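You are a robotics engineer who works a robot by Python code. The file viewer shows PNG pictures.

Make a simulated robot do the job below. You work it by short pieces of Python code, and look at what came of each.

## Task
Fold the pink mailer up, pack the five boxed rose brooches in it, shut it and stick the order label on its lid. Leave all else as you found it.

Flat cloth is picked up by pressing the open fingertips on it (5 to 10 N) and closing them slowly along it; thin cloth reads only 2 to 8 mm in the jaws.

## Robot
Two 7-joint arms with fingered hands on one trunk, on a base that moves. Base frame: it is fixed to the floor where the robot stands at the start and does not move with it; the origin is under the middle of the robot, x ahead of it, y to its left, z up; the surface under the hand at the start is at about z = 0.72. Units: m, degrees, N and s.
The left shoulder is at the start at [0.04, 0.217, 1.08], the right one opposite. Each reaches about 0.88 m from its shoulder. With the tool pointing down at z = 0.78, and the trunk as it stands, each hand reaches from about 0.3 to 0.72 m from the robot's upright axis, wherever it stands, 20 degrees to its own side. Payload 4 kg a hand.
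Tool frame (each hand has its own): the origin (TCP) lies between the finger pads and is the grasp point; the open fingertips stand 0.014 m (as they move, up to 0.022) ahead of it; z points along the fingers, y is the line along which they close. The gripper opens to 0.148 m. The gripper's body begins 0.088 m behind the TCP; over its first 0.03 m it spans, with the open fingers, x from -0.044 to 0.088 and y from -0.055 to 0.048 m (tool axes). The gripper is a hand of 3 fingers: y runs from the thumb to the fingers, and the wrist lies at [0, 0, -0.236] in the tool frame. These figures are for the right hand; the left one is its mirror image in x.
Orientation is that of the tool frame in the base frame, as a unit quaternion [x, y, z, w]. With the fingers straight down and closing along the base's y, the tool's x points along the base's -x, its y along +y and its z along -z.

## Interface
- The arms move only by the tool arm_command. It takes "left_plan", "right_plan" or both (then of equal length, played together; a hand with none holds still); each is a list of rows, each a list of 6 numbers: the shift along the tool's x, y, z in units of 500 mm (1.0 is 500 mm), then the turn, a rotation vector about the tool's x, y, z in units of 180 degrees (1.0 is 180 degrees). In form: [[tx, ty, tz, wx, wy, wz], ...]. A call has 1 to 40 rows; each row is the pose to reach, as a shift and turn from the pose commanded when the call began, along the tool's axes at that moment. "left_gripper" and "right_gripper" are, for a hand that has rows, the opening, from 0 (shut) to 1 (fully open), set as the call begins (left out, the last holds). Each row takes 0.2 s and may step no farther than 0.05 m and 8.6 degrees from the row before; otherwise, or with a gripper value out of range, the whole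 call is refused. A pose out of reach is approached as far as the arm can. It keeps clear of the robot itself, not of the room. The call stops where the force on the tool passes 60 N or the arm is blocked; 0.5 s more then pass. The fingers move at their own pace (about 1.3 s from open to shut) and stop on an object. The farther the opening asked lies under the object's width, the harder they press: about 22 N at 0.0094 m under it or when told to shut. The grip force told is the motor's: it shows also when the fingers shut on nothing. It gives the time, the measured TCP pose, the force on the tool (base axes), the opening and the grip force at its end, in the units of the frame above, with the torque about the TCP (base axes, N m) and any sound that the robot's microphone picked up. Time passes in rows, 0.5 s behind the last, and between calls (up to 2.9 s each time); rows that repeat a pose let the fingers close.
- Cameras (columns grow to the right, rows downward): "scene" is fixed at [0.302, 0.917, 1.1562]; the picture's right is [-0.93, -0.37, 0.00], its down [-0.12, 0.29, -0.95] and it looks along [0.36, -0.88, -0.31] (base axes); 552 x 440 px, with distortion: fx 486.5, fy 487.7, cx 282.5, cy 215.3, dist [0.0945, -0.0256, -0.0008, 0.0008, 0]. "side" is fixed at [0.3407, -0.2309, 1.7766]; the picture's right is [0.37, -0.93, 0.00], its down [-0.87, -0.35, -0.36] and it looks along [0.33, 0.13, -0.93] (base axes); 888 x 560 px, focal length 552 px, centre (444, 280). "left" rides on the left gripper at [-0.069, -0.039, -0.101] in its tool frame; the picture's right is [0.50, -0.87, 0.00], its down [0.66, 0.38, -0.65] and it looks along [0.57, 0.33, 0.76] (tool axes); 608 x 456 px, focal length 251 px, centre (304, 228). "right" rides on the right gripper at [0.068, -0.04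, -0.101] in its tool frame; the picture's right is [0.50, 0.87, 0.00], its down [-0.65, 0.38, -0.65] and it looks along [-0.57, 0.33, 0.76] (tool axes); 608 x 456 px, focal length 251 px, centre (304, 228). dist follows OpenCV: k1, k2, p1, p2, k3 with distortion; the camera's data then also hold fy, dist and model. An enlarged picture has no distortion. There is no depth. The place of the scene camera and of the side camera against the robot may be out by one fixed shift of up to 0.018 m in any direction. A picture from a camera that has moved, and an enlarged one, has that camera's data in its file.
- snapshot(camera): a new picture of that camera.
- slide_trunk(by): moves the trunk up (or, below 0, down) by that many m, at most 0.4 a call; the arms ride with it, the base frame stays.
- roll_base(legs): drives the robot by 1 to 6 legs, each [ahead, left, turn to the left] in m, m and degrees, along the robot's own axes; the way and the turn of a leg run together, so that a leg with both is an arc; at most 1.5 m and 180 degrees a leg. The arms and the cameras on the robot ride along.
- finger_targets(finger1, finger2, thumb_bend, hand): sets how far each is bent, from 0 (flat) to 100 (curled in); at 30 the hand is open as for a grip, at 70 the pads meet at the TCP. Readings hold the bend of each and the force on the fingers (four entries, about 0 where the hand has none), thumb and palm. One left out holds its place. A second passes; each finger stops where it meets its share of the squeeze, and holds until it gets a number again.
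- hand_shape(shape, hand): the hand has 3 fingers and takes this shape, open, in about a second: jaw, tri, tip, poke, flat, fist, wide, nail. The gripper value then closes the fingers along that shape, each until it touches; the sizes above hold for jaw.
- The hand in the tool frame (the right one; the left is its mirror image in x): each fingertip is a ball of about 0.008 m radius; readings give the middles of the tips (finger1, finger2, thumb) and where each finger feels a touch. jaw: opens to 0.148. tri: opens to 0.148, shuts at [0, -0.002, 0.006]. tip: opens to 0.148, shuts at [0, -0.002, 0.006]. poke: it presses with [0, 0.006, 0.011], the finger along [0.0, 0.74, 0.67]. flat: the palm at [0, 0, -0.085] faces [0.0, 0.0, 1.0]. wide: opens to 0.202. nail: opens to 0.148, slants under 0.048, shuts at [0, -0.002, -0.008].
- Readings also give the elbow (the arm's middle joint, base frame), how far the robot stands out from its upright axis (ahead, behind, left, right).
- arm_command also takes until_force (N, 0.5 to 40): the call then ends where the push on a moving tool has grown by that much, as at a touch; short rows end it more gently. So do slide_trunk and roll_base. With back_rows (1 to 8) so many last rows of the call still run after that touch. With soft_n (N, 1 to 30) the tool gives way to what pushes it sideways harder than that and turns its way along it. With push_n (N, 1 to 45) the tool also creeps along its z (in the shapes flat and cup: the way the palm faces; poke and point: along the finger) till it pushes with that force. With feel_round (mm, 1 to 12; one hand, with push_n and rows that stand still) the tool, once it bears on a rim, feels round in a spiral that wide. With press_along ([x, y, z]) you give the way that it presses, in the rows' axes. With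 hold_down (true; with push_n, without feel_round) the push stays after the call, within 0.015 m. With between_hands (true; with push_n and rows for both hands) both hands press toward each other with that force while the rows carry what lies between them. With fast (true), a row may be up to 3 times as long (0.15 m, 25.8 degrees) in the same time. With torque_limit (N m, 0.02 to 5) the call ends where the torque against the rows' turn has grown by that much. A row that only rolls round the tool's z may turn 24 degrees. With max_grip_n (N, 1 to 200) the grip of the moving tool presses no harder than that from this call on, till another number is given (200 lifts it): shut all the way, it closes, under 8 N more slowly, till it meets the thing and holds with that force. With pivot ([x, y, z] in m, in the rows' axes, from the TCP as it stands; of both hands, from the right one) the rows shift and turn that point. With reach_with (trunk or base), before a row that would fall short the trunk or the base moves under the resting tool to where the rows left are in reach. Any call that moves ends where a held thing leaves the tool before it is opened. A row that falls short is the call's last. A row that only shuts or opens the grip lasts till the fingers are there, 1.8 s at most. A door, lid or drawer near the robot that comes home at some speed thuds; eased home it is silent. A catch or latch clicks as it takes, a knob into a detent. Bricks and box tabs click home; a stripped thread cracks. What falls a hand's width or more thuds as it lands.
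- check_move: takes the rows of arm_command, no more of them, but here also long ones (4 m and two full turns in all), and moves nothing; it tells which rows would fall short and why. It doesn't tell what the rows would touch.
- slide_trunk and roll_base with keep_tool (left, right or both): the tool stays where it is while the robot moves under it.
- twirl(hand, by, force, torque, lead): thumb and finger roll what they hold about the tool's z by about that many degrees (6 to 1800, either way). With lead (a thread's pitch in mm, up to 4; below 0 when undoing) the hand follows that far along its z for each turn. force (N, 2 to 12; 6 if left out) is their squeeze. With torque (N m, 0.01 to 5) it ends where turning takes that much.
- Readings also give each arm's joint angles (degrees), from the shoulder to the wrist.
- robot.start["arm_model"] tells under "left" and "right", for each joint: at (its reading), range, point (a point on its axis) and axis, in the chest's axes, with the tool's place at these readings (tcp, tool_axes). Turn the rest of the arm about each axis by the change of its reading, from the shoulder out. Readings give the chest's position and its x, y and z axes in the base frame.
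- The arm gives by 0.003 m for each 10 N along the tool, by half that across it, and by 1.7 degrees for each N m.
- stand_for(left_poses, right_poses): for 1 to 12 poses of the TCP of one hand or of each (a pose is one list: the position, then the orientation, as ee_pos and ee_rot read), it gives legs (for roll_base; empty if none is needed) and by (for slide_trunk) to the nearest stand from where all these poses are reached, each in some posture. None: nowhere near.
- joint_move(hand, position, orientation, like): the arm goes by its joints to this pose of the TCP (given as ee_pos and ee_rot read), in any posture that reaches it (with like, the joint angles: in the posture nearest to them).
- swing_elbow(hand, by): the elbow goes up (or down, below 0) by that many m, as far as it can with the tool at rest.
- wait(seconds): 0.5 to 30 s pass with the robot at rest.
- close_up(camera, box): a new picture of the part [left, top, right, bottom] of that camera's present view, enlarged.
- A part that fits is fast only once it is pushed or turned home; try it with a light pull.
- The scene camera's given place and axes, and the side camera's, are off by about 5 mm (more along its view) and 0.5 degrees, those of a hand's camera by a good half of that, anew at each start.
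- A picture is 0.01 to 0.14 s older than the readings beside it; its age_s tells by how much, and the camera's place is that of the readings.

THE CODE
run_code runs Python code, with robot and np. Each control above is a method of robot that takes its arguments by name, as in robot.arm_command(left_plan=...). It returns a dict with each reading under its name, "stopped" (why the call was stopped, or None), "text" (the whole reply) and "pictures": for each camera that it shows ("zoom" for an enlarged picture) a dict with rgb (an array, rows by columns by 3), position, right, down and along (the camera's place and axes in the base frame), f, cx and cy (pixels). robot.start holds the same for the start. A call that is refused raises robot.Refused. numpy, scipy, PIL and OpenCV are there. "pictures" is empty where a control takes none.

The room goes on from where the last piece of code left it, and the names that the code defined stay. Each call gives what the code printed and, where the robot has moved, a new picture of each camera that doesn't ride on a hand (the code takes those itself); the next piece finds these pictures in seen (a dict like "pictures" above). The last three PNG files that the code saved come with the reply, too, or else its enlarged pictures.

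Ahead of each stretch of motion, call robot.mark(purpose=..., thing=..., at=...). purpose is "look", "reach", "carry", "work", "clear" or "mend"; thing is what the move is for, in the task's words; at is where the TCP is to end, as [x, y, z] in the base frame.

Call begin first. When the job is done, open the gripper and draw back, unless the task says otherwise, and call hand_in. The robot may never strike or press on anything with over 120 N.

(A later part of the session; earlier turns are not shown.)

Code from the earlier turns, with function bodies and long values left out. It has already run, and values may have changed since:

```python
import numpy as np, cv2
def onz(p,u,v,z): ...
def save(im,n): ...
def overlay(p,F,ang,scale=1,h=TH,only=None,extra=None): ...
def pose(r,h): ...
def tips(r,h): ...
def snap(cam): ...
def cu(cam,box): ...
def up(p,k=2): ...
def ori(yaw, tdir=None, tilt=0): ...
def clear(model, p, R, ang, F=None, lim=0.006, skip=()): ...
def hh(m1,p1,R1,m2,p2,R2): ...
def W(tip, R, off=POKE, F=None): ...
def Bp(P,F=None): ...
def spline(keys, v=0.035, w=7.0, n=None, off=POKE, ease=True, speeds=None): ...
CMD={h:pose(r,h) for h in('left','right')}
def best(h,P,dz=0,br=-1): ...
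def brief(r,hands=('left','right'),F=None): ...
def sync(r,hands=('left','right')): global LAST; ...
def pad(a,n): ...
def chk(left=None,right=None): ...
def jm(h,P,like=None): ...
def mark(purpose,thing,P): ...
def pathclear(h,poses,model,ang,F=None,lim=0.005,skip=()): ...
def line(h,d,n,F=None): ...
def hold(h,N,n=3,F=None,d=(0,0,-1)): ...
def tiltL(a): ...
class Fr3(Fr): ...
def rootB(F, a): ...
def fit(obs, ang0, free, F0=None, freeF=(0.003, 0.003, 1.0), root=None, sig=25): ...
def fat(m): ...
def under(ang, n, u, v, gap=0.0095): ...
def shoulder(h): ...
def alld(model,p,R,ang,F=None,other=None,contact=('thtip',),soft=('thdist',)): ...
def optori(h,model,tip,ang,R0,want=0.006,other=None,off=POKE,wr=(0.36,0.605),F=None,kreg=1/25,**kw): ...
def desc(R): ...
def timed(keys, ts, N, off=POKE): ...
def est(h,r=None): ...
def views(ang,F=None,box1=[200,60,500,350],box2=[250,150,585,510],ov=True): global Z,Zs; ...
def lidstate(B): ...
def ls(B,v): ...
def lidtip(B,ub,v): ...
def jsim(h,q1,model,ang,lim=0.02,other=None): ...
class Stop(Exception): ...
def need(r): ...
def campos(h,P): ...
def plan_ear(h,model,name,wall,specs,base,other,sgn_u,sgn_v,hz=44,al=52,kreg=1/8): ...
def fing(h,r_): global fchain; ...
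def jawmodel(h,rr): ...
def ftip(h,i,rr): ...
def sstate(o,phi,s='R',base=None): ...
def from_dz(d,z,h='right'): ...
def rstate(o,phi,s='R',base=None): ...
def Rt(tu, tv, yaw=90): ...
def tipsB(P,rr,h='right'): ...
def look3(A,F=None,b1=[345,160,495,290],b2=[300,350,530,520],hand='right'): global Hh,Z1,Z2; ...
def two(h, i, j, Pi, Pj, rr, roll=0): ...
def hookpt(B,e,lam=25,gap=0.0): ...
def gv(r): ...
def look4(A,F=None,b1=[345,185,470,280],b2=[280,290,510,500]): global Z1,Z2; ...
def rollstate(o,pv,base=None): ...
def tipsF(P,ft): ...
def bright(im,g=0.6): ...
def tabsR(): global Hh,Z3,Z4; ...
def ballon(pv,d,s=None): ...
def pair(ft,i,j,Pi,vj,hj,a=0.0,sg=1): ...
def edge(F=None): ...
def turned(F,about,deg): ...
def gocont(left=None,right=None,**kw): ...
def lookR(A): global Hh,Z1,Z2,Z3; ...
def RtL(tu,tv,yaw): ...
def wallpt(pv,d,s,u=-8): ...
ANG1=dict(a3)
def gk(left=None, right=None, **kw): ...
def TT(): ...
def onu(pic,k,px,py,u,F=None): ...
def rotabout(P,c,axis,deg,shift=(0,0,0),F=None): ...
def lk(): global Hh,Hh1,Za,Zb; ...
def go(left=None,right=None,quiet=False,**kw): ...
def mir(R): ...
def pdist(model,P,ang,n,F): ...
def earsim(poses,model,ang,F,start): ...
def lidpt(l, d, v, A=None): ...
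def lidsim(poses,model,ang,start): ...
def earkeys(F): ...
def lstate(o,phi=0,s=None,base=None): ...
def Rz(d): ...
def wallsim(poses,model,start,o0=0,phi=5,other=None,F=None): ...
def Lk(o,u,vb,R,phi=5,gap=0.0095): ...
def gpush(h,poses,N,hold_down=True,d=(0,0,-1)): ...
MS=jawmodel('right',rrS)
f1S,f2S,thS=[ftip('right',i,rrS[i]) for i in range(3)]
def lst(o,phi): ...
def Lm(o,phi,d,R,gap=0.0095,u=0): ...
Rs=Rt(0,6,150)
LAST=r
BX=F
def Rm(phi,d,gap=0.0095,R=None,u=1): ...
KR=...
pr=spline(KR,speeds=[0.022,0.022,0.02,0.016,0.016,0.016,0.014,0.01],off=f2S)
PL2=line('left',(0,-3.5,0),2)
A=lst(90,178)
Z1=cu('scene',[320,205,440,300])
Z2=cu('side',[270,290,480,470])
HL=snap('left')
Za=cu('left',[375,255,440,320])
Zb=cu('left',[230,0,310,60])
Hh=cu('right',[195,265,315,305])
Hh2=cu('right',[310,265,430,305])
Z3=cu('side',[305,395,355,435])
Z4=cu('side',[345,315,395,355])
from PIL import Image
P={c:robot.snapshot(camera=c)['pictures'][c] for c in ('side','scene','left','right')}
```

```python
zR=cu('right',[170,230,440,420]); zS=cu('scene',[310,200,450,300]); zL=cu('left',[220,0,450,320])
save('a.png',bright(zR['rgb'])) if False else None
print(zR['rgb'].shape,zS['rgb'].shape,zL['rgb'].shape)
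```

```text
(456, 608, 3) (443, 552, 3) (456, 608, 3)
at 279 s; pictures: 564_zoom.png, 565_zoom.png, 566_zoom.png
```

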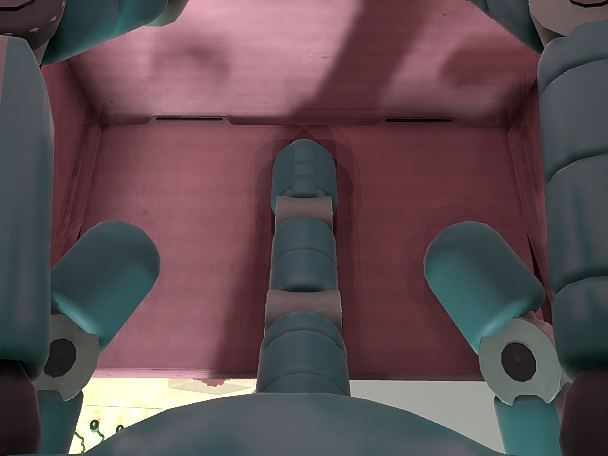

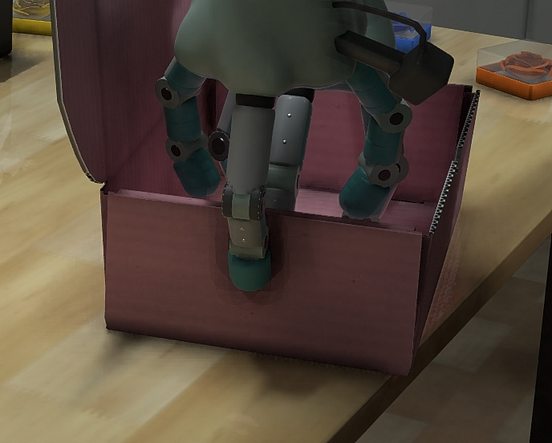

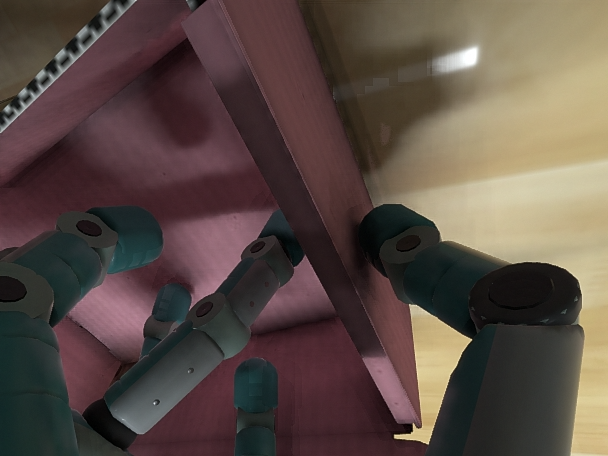

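```python
z1=cu('right',[215,250,315,310]); z2=cu('right',[305,250,405,310])
im=np.concatenate([bright(z1['rgb']),bright(z2['rgb'])],1); save(im,'a.png')
zS=cu('scene',[320,220,440,300]); save(bright(up(zS,2),0.7),'b.png')
zT=cu('side',[300,270,540,480]); save(bright(up(zT,2),0.7),'c.png')
print(LAST['text'])
```

```text
t: 278.9
left_ee_pos: [0.4739, -0.0416, 0.7857]
left_ee_rot: [0.993, 0.006, -0.001, 0.121]
left_force: [-0.1, 5.0, 0.6]
left_moment: [0.14, 0.02, -0.02]
left_gripper_width: 0.0776
left_gripper_force: 0.2
left_shape: jaw
left_bend: [50.0, 50.0, 48.0]
left_finger forces: [0.0, 0.1, 0.0, 0.0, 5.6, 0.1]
left_fingertips: [[-0.039, 0.0226, 0.0058], [0.039, 0.0234, 0.0051], [0.0, -0.0487, 0.0061]]
left_touch: [-, -, [-0.0002, -0.0429, 0.0076]]
left_joint angles: [96.0, -4.8, -147.0, 84.6, -68.9, 24.3, 153.2]
left_elbow: [0.4049, 0.1704, 1.246]
right_ee_pos: [0.4736, -0.115, 0.7415]
right_ee_rot: [-0.502, 0.863, 0.048, 0.03]
right_force: [-0.5, -6.7, 2.2]
right_moment: [0.22, 0.02, -0.02]
right_gripper_width: 0.0218
right_gripper_force: 2.9
right_shape: fingers
right_bend: [63.0, 32.0, 63.0]
right_finger forces: [0.2, 7.4, 0.0, 0.0, 0.1, 0.0]
right_fingertips: [[0.0177, 0.0114, 0.006], [-0.0663, 0.039, 0.007], [-0.0002, -0.0204, 0.0058]]
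right_touch: [-, [-0.073, 0.0417, 0.0136], -]
right_joint angles: [66.6, 28.4, -101.2, 89.9, 90.8, -73.8, -62.9]
right_elbow: [0.3424, -0.3615, 1.0932]
left joints allow a turn about the tool's z of: [220.0, -20.0]
right joints allow a turn about the tool's z of: [230.0, -100.0]
trunk travel left (down, up): [-0.4, 0.106]
robot x, y, heading: [0.004, -0.0, -0.0]
stands out: [0.547, 0.276, 0.276, 0.437]
chest position: [0.0055, -0.0008, 1.2279]
chest axes: [[1.0, 0.0, -0.0047], [0.0, 1.0, 0.0011], [0.0047, -0.0011, 1.0]]
at 279 s; pictures: a.png, b.png, c.png
```

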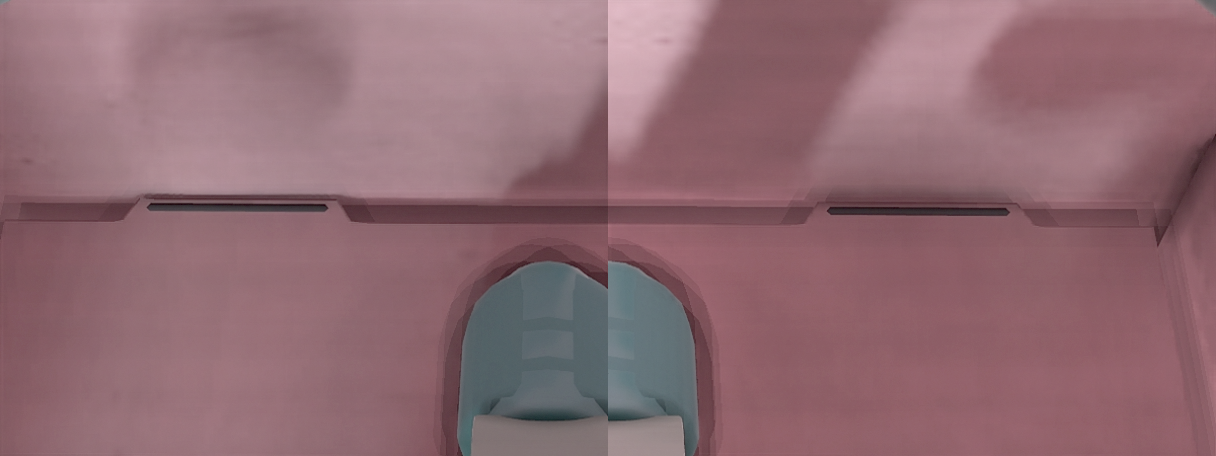

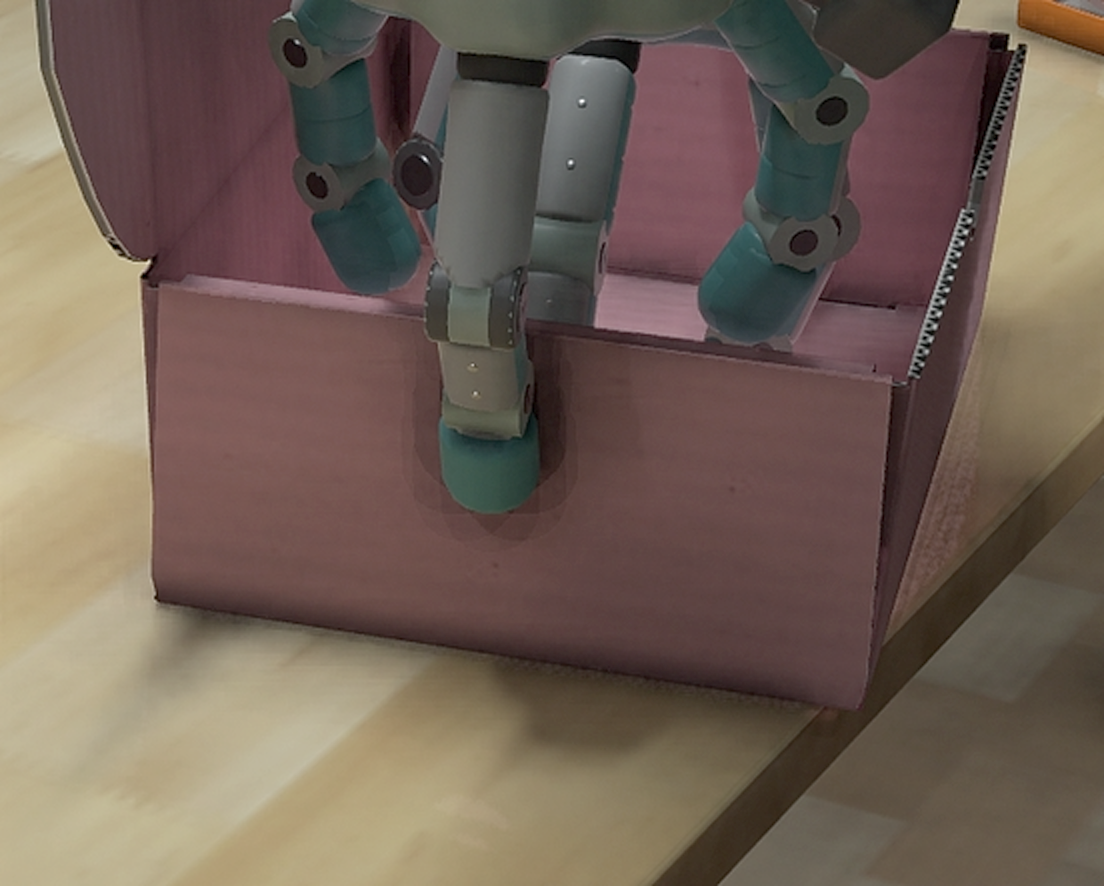

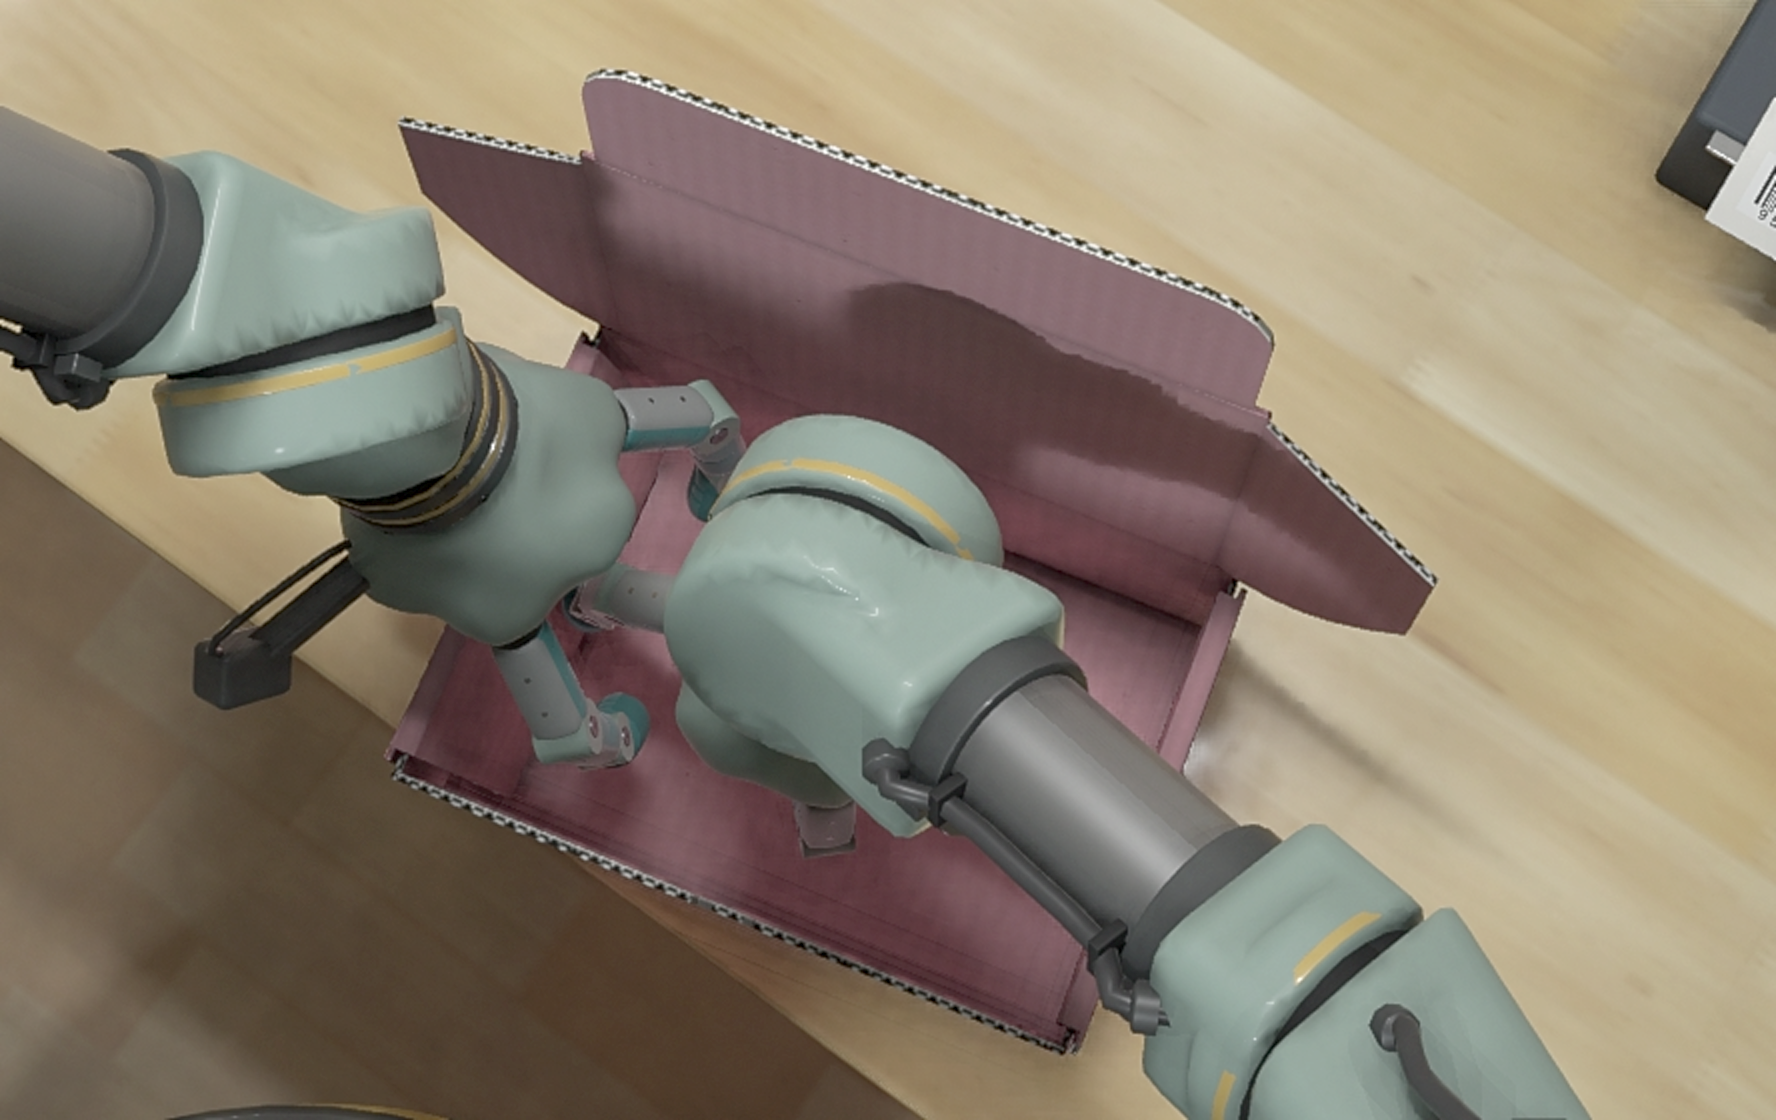

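```python
a0=lstate(90,165,88); a0['eFL']=a0['eBL']=90
obs=[(zS,2,'oL',77.6,122,0,158,598),(zS,2,'oL',-77.6,122,0,863,706),(zS,2,'oL',77.6,195,0,160,288),(zS,2,'oL',-77.6,195,0,890,380),
(zT,2,'F',-150.6,117,1.5,395,767),(zT,2,'F',-150.6,-117,1.5,1075,1050),(zT,2,'lid',298.5,108.7,1.5,585,155),(zT,2,'lid',298.5,-108.7,1.5,1268,412),
(zT,2,'oL',-77.6,195,0,387,755),(zT,2,'oR',77.6,-195,0,1244,595),(zT,2,'fL',268.7,174,1.5,403,122),(zT,2,'fR',268.7,-174,1.5,1436,580)]
F1,a1,_=fit(obs,a0,['oL','F','B','lid','fL','fR'],freeF=(0.02,0.02,5))
save(bright(overlay(zT,F1,a1,2),0.7),'a.png'); save(bright(overlay(zS,F1,a1,2,h=0),0.7),'b.png')
pr=cu('right',[170,230,440,420]); save(bright(overlay(pr,F1,a1,2,only=['iL','base','sL']),0.7),'c.png')
for z,px in [(z1,(148,198)),(z1,(335,199)),(z2,(820-608,203)),(z2,(1018-608,204))]:
    print(F1.l(onz(z,*px,F1.o[2]+0.003))*1000)
for h in('left','right'): print(h,np.round([F1.l(t)*1000 for t in tips(LAST,h)],1).tolist())
```

```text
shift [-1.2  7.8  0. ] turn -0.58 {'B': 85.7, 'lid': -2.0, 'fR': 15.8, 'F': 87.8, 'eFR': 90.0, 'eBR': 90.0, 'eFL': 90.0, 'eBL': 90.0, 'oR': 90.0, 'sR': 82.0, 'iR': 98.0, 'oL': 89.7, 'sL': 88.0, 'iL': 77.0, 'fL': 0.7} res mm [-1.4, -1.7, 0.6, -1.1, 0.1, -0.8, 0.5, -0.0, 0.3, 0.4, -3.9, -0.7, 0.2, -0.8, -0.3, 0.7, -0.9, 0.9, 1.0, -0.8, -0.1, -0.0, 0.0, 0.0]
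[52.50562934 93.52759074  3.        ]
[27.87932548 93.39909116  3.        ]
[-27.80083429  93.52940788   3.        ]
[-53.69903046  93.37941692   3.        ]
left [[-36.5, 58.8, 66.3], [41.5, 59.0, 66.9], [1.7, 128.3, 48.8]]
right [[-16.8, 0.1, 15.1], [0.8, 86.3, 23.9], [19.7, -0.1, 15.4]]
at 279 s; pictures: a.png, b.png, c.png
```

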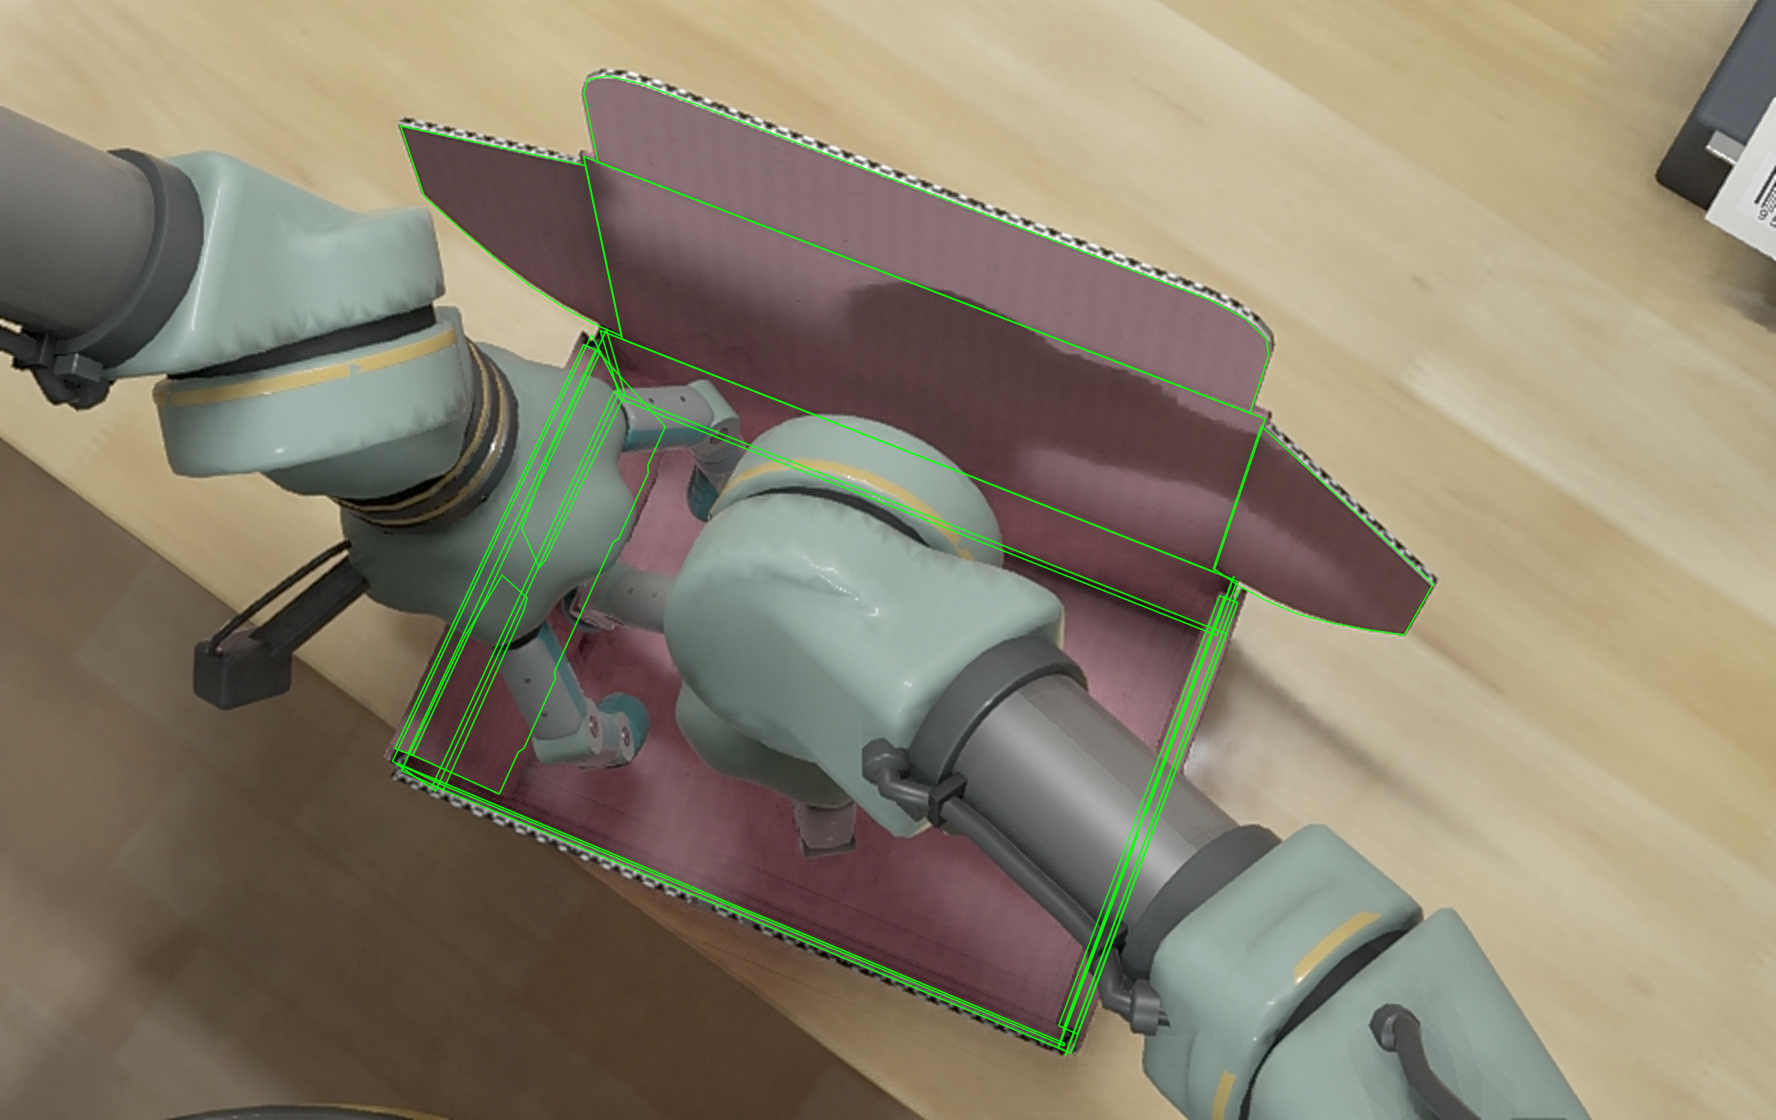

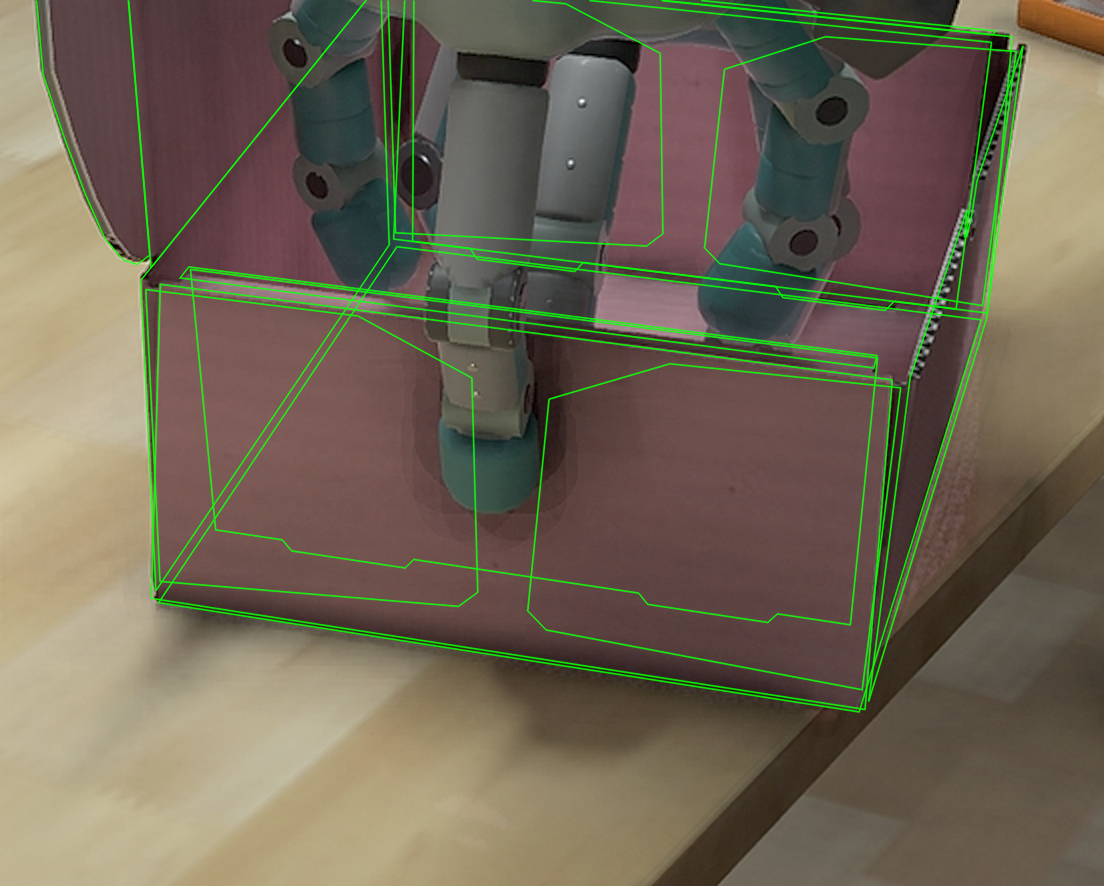

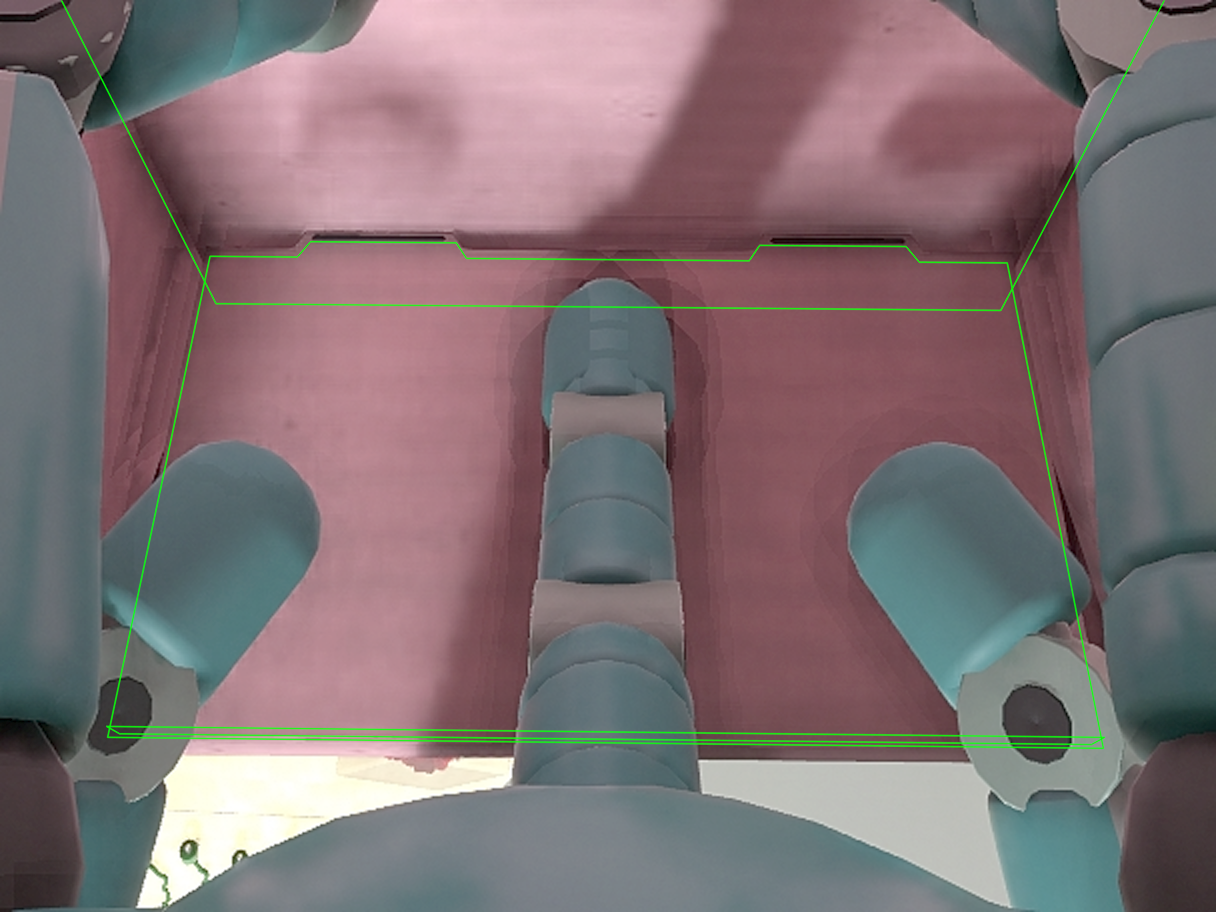

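```python
BX=F1; ANG1.update({k:a1[k] for k in ('B','lid','fR','F','fL')}); ANG1['eFL']=ANG1['eBL']=90
print('cmd right f2',BX.l(CMD['right'][0]+CMD['right'][1]@f2S)*1000,'cmd left th',BX.l(CMD['left'][0]+CMD['left'][1]@ftip('left',2,0.045))*1000)
print('tcp',[(BX.l(CMD[h][0])*1000).round(1) for h in CMD],[(BX.l(pose(LAST,h)[0])*1000).round(1) for h in CMD])
pr_=line('right',(0,21,6),10); pl_=line('left',(0,-6,-1),10)
print(chk(pl_,pr_)); print(edge())
```

```text
cmd right f2 [ 1.26361633 96.23116407 26.        ] cmd left th [  1.64716989 122.41008434  52.13927929]
tcp [array([ 2.1, 80.3, 69.1]), array([ 2.1, 14.1, 23.4])] [array([ 2.2, 82.5, 66.4]), array([ 1.8,  9.1, 22.2])]
every row is in reach
left fingertips at the last pose, as now bent (base frame): [[0.435, -0.074, 0.786], [0.513, -0.073, 0.786], [0.473, -0.004, 0.768]]
right fingertips at the last pose, as now bent (base frame): [[0.453, -0.099, 0.741], [0.47, -0.01, 0.75], [0.49, -0.099, 0.741]]
[-119, -93, -67, -36]
at 279 s; pictures: scene, side
```

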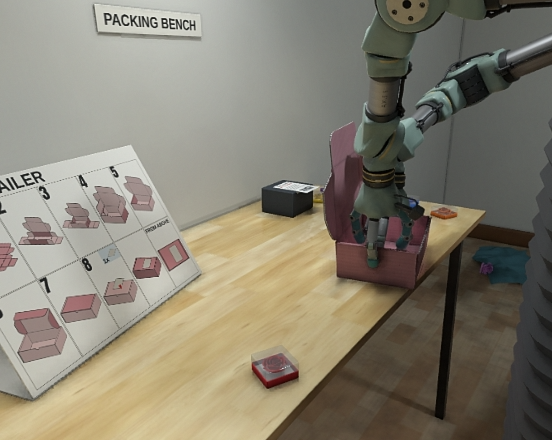

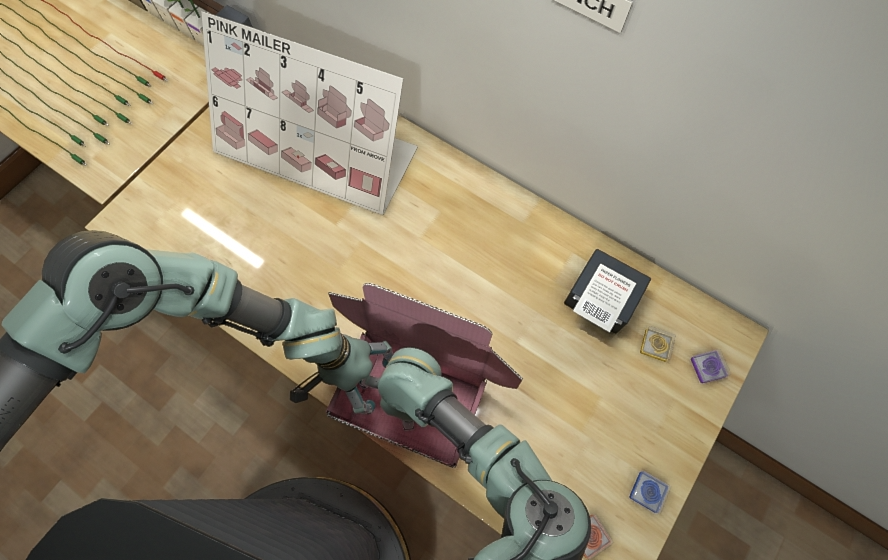

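```python
mL=jawmodel('left',0.045)
print(hh(mL,*pose(LAST,'left'),MS,*pose(LAST,'right')), hh(mL,*pl_[-1],MS,*pr_[-1]), hh(mL,*CMD['left'],MS,*pr_[-1]))
print(clear(MS,*Bp(pr_[-1]),lstate(90,180,75),lim=0.006))
print(clear(mL,*Bp(pl_[-1]),lstate(90,180,75),lim=0.008))
```

```text
(21, 'thtip', 'f2dist') (-13, 'thtip', 'f2dist') (-7, 'thtip', 'f2dist')
{'eBL:f2dist': -3.3, 'eBL:f2tip': -3.7, 'eBL:f2mid': 0.5, 'eFL:f2dist': -1.9, 'eFL:f2tip': -2.1, 'eFL:f2mid': 1.4, 'oL:f2dist': -6.4, 'oL:f2tip': -8.2, 'oL:f2mid': -0.0, 'sL:f2mid': 3.4, 'iL:f2prox': 5.2, 'iL:f2dist': -9.5, 'iL:f2tip': -7.5, 'iL:f2mid': -6.3}
{'eBL:thmid': 4.5, 'eBL:thdist': -2.3, 'eBL:thtip': -2.6, 'eFL:thmid': 6.5, 'eFL:thdist': -0.8, 'eFL:thtip': -1.0, 'oL:thmid': -3.3, 'oL:thdist': -9.5, 'oL:thtip': -7.4, 'sL:thmid': 0.5, 'sL:thdist': 1.6, 'iL:thmid': 3.0, 'iL:thdist': -5.7, 'iL:thtip': -8.3}
at 279 s; pictures: none, as the robot has not moved
```

```python
def sub(m,f): k=np.array([f(n) for n in m[2]]); return m[0][k],m[1][k],m[2][k]
g=hh(sub(mL,lambda n:not n.startswith('th')),*pl_[-1],MS,*pr_[-1]); print(g)
if g[0]>3:
    mark('work','left inner wall of the pink mailer',pr_[-1])
    r=gk(pl_,pr_,until_force=14); TT()
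    z=cu('right',[170,230,440,420]); save(bright(up(z,2)),'a.png')
    z=cu('scene',[320,220,440,300]); save(bright(up(z,2),0.7),'b.png')
```

```text
(-2, 'palm', 'palm')
at 279 s; pictures: none, as the robot has not moved
```

```python
nl=sub(mL,lambda n:not n.startswith('th'))
print('now',hh(nl,*pose(LAST,'left'),MS,*pose(LAST,'right')))
thO=ftip('left',2,0.045)
for tl,tr in [(14,6),(18,8),(20,8),(22,9)]:
    PL=W((1.6,117,51.5),ori(-90,-90,tl),thO); PR=W((1,117,32),Rt(0,tr,150),f2S)
    print(tl,tr,hh(nl,*PL,MS,*PR),tipsB(PL,0.045,'left'),tipsB(PR,[0.021,0.082,0.021]),{k:v for k,v in clear(mL,*Bp(W((1.6,129,51.5),ori(-90,-90,tl),thO)),lstate(90,180,75),lim=0.006).items()},{k:v for k,v in clear(MS,*Bp(W((1,104,30),Rt(0,tr,150),f2S)),lstate(90,180,75),lim=0.006).items()})
print(desc(BX.R.T@CMD['left'][1]),desc(BX.R.T@CMD['right'][1]))
```

```text
now (22, 'f1dist', 'f2prox')
14 6 (-2, 'palm', 'palm') [[-37, 52, 68], [41, 52, 68], [2, 117, 52]] [[-17, 25, 22], [1, 117, 32], [19, 25, 22]] {'eBL:thdist': 5.4, 'eBL:thtip': 3.1, 'eFL:thtip': 4.0, 'oL:thdist': 0.5, 'oL:thtip': -2.0, 'iL:thtip': 4.3} {'eBL:f2dist': 5.2, 'eBL:f2tip': 3.4, 'eFL:f2dist': 5.6, 'eFL:f2tip': 4.0, 'oL:f2tip': 5.0, 'iL:f2dist': 0.5, 'iL:f2tip': -1.3}
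18 8 (8, 'f1prox', 'palm') [[-37, 53, 72], [41, 53, 72], [2, 117, 51]] [[-17, 25, 19], [1, 117, 32], [19, 25, 19]] {'eBL:thdist': 5.7, 'eBL:thtip': 3.1, 'eFL:thtip': 4.0, 'oL:thdist': 0.9, 'oL:thtip': -2.0, 'iL:thtip': 4.3} {'base:f1tip': 4.6, 'base:thtip': 4.6, 'eBL:f2dist': 5.4, 'eBL:f2tip': 3.4, 'eFL:f2dist': 5.8, 'eFL:f2tip': 4.0, 'oL:f2tip': 5.0, 'iL:f2dist': 0.7, 'iL:f2tip': -1.3}
20 8 (9, 'f1mid', 'palm') [[-37, 54, 75], [41, 54, 75], [2, 117, 51]] [[-17, 25, 19], [1, 117, 32], [19, 25, 19]] {'eBL:thdist': 5.8, 'eBL:thtip': 3.1, 'eFL:thtip': 4.0, 'oL:thdist': 1.0, 'oL:thtip': -2.0, 'iL:thtip': 4.3} {'base:f1tip': 4.6, 'base:thtip': 4.6, 'eBL:f2dist': 5.4, 'eBL:f2tip': 3.4, 'eFL:f2dist': 5.8, 'eFL:f2tip': 4.0, 'oL:f2tip': 5.0, 'iL:f2dist': 0.7, 'iL:f2tip': -1.3}
22 9 (11, 'f1mid', 'palm') [[-37, 54, 77], [41, 54, 77], [2, 117, 51]] [[-17, 26, 18], [1, 117, 32], [19, 26, 18]] {'eBL:thdist': 6.0, 'eBL:thtip': 3.1, 'eFL:thtip': 4.0, 'oL:thdist': 1.2, 'oL:thtip': -2.0, 'iL:thtip': 4.3} {'base:f1tip': 3.0, 'base:thtip': 3.0, 'eBL:f2dist': 5.4, 'eBL:f2tip': 3.4, 'eFL:f2dist': 5.9, 'eFL:f2tip': 4.0, 'oL:f2tip': 5.0, 'iL:f2dist': 0.8, 'iL:f2tip': -1.3}
[-89, -90, 14] [151, 91, 6]
at 279 s; pictures: none, as the robot has not moved
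```

```python
PL=W((1.6,117,51.5),ori(-90,-90,18),thO); PR=W((1,117,32),Rt(0,8,150),f2S)
pl_=spline([CMD['left'],PL],n=10,off=thO); pr_=spline([CMD['right'],PR],n=10,off=f2S)
t=chk(pl_,pr_); print(t)
if t.startswith('every row'):
    mark('work','left inner wall of the pink mailer',pr_[-1])
    r=gk(pl_,pr_,until_force=14); TT()
    z=cu('right',[170,230,440,420]); save(bright(up(z,2)),'a.png')
    z=cu('scene',[320,220,440,300]); save(bright(up(z,2),0.7),'b.png')
```

```text
every row is in reach
left fingertips at the last pose, as now bent (base frame): [[0.434, -0.072, 0.791], [0.512, -0.072, 0.791], [0.473, -0.003, 0.768]]
right fingertips at the last pose, as now bent (base frame): [[0.452, -0.099, 0.738], [0.47, -0.011, 0.75], [0.489, -0.099, 0.738]]
t 281.7 stopped: None chest z 1.2271
  left thumb [  3.9 125.3  50.1] tcp [ 3.6 82.9 69.1] F [-0.6 13.7  0. ] ff [0.0, 0.0, 0.0, 0.0, 14.1, 0.1] q [95, -2, -146, 86, -69, 22, 152] w 0.0753 err 7.4 1.0
  right thumb [18.7 21.6 20.4] tcp [ 1.  30.7 27.6] F [ -0.2 -12.8   5.5] ff [0.0, 12.4, 0.0, 0.0, 0.0, 0.1] q [66, 27, -100, 90, 91, -73, -62] w 0.0218 err 4.4 0.2
  > left joints allow a turn about the tool's z of: [210.0, -20.0]
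  > right joints allow a turn about the tool's z of: [230.0, -110.0]
  + left_touch [None, None, [0.0003, -0.0421, 0.008]]
  + right_touch [None, [-0.0585, 0.035, 0.0109], None]
left [[-35.2, 59.3, 70.4], [42.8, 59.3, 71.0], [3.9, 125.3, 50.1]] [50.0, 50.0, 49.0]
right [[-17.7, 22.0, 20.4], [0.3, 91.9, 26.9], [18.7, 21.6, 20.4]] [63.0, 41.0, 63.0]
at 282 s; pictures: scene, side, a.png, b.png
```

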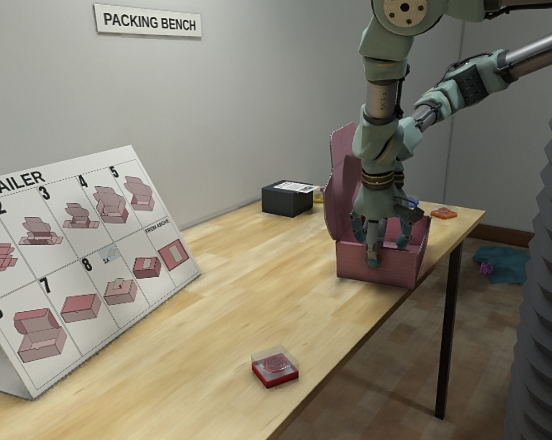

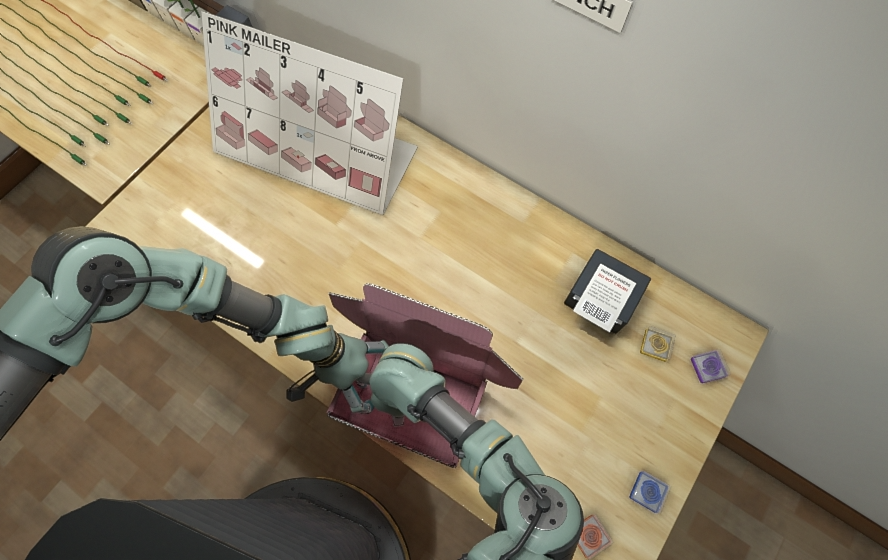

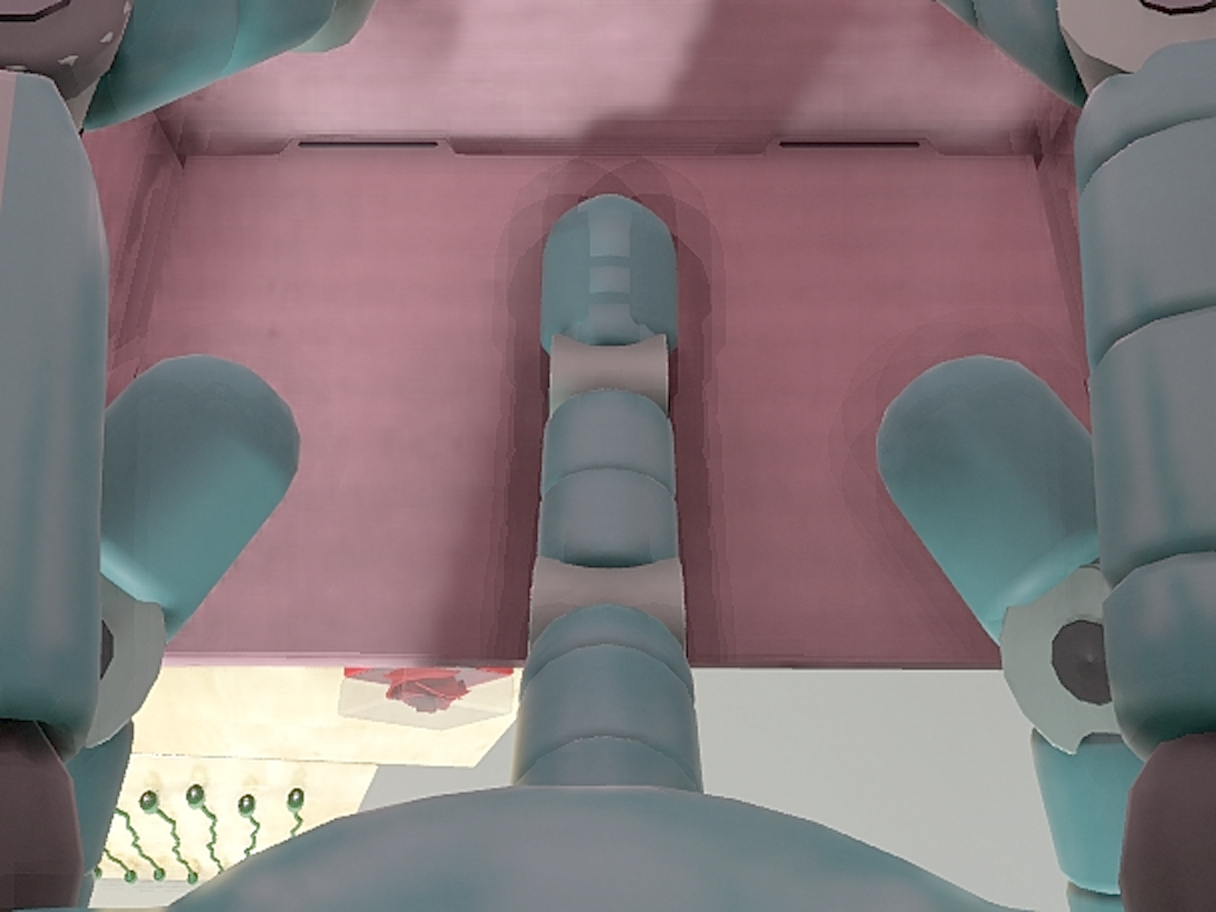

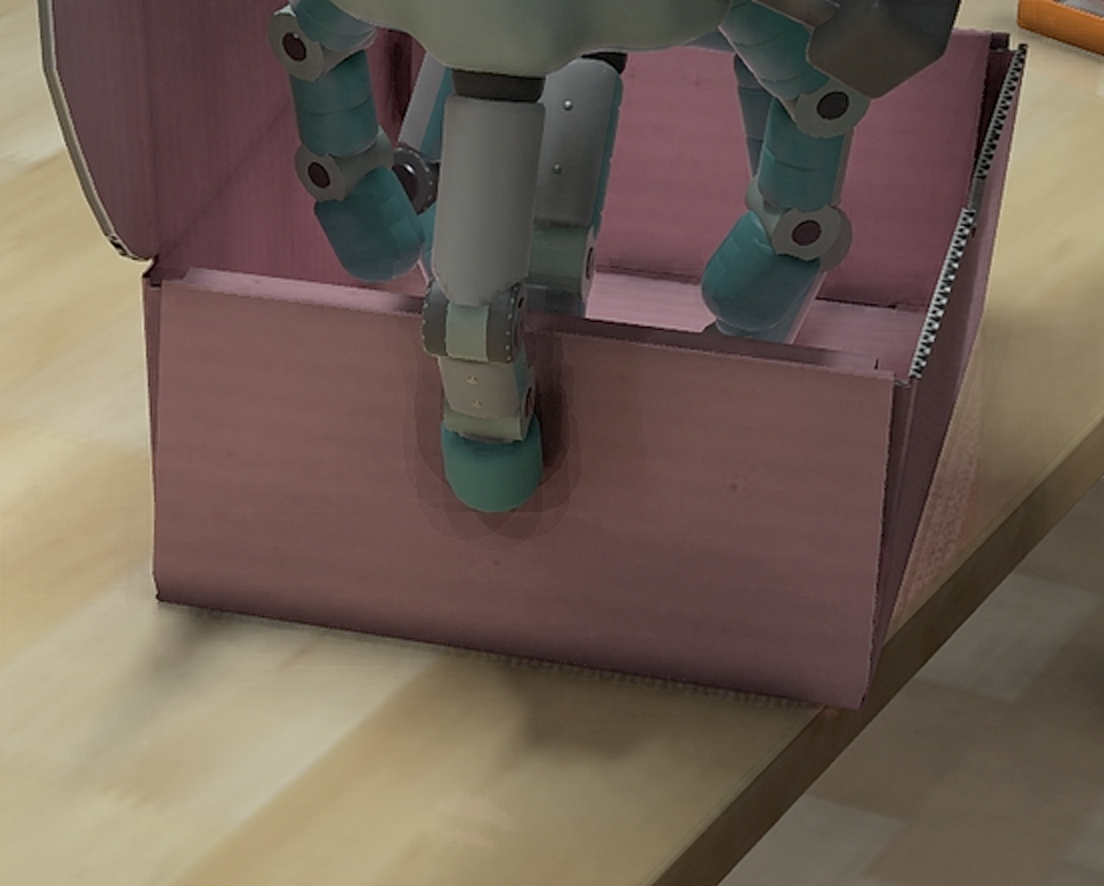

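```python
def tabs():
    z=cu('right',[170,200,440,390]); return z
z=cu('right',[170,230,440,420])
print([(BX.l(onz(z,x/2,y/2,BX.o[2]+0.003))*1000).round(1) for x,y in [(295,138),(443,138),(778,139),(924,139)]])
pr_=line('right',(0,5,9),6)
mark('work','left inner wall of the pink mailer',pr_[-1])
r=gk(None,pr_,until_force=20); TT()
z=cu('right',[170,200,440,390]); save(bright(up(z,2)),'a.png')
z2=cu('scene',[320,220,440,300]); save(bright(up(z2,2),0.7),'b.png')
```

```text
[array([53.8, 93. ,  3. ]), array([28.9, 92.9,  3. ]), array([-27.3,  92.9,   3. ]), array([-51.7,  92.8,   3. ])]
t 283.5 stopped: None chest z 1.2285
  left thumb [  2.1 121.3  50.5] tcp [ 2.3 81.9 69.4] F [-0.9 11.1  1.1] ff [0.0, 0.0, 0.1, 0.0, 12.0, 0.0] q [95, -2, -146, 86, -69, 22, 152] w 0.0721 err 6.1 0.7
  right thumb [17.4 23.8 25.9] tcp [-0.3 33.  33. ] F [  1.7 -10.9  -1.1] ff [0.1, 11.4, 0.0, 0.1, 0.1, 0.1] q [67, 26, -101, 91, 92, -74, -60] w 0.0218 err 7.5 0.5
  > right joints allow a turn about the tool's z of: [230.0, -110.0]
  + left_touch [None, None, [0.0002, -0.0383, 0.0074]]
  + right_touch [None, [-0.06, 0.0343, -0.0082], None]
left [[-36.6, 58.4, 70.8], [41.4, 58.2, 71.3], [2.1, 121.3, 50.5]] [50.0, 50.0, 51.0]
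right [[-19.1, 24.3, 25.8], [0.2, 87.9, 28.8], [17.4, 23.8, 25.9]] [63.0, 44.0, 63.0]
at 284 s; pictures: scene, side, a.png, b.png
```

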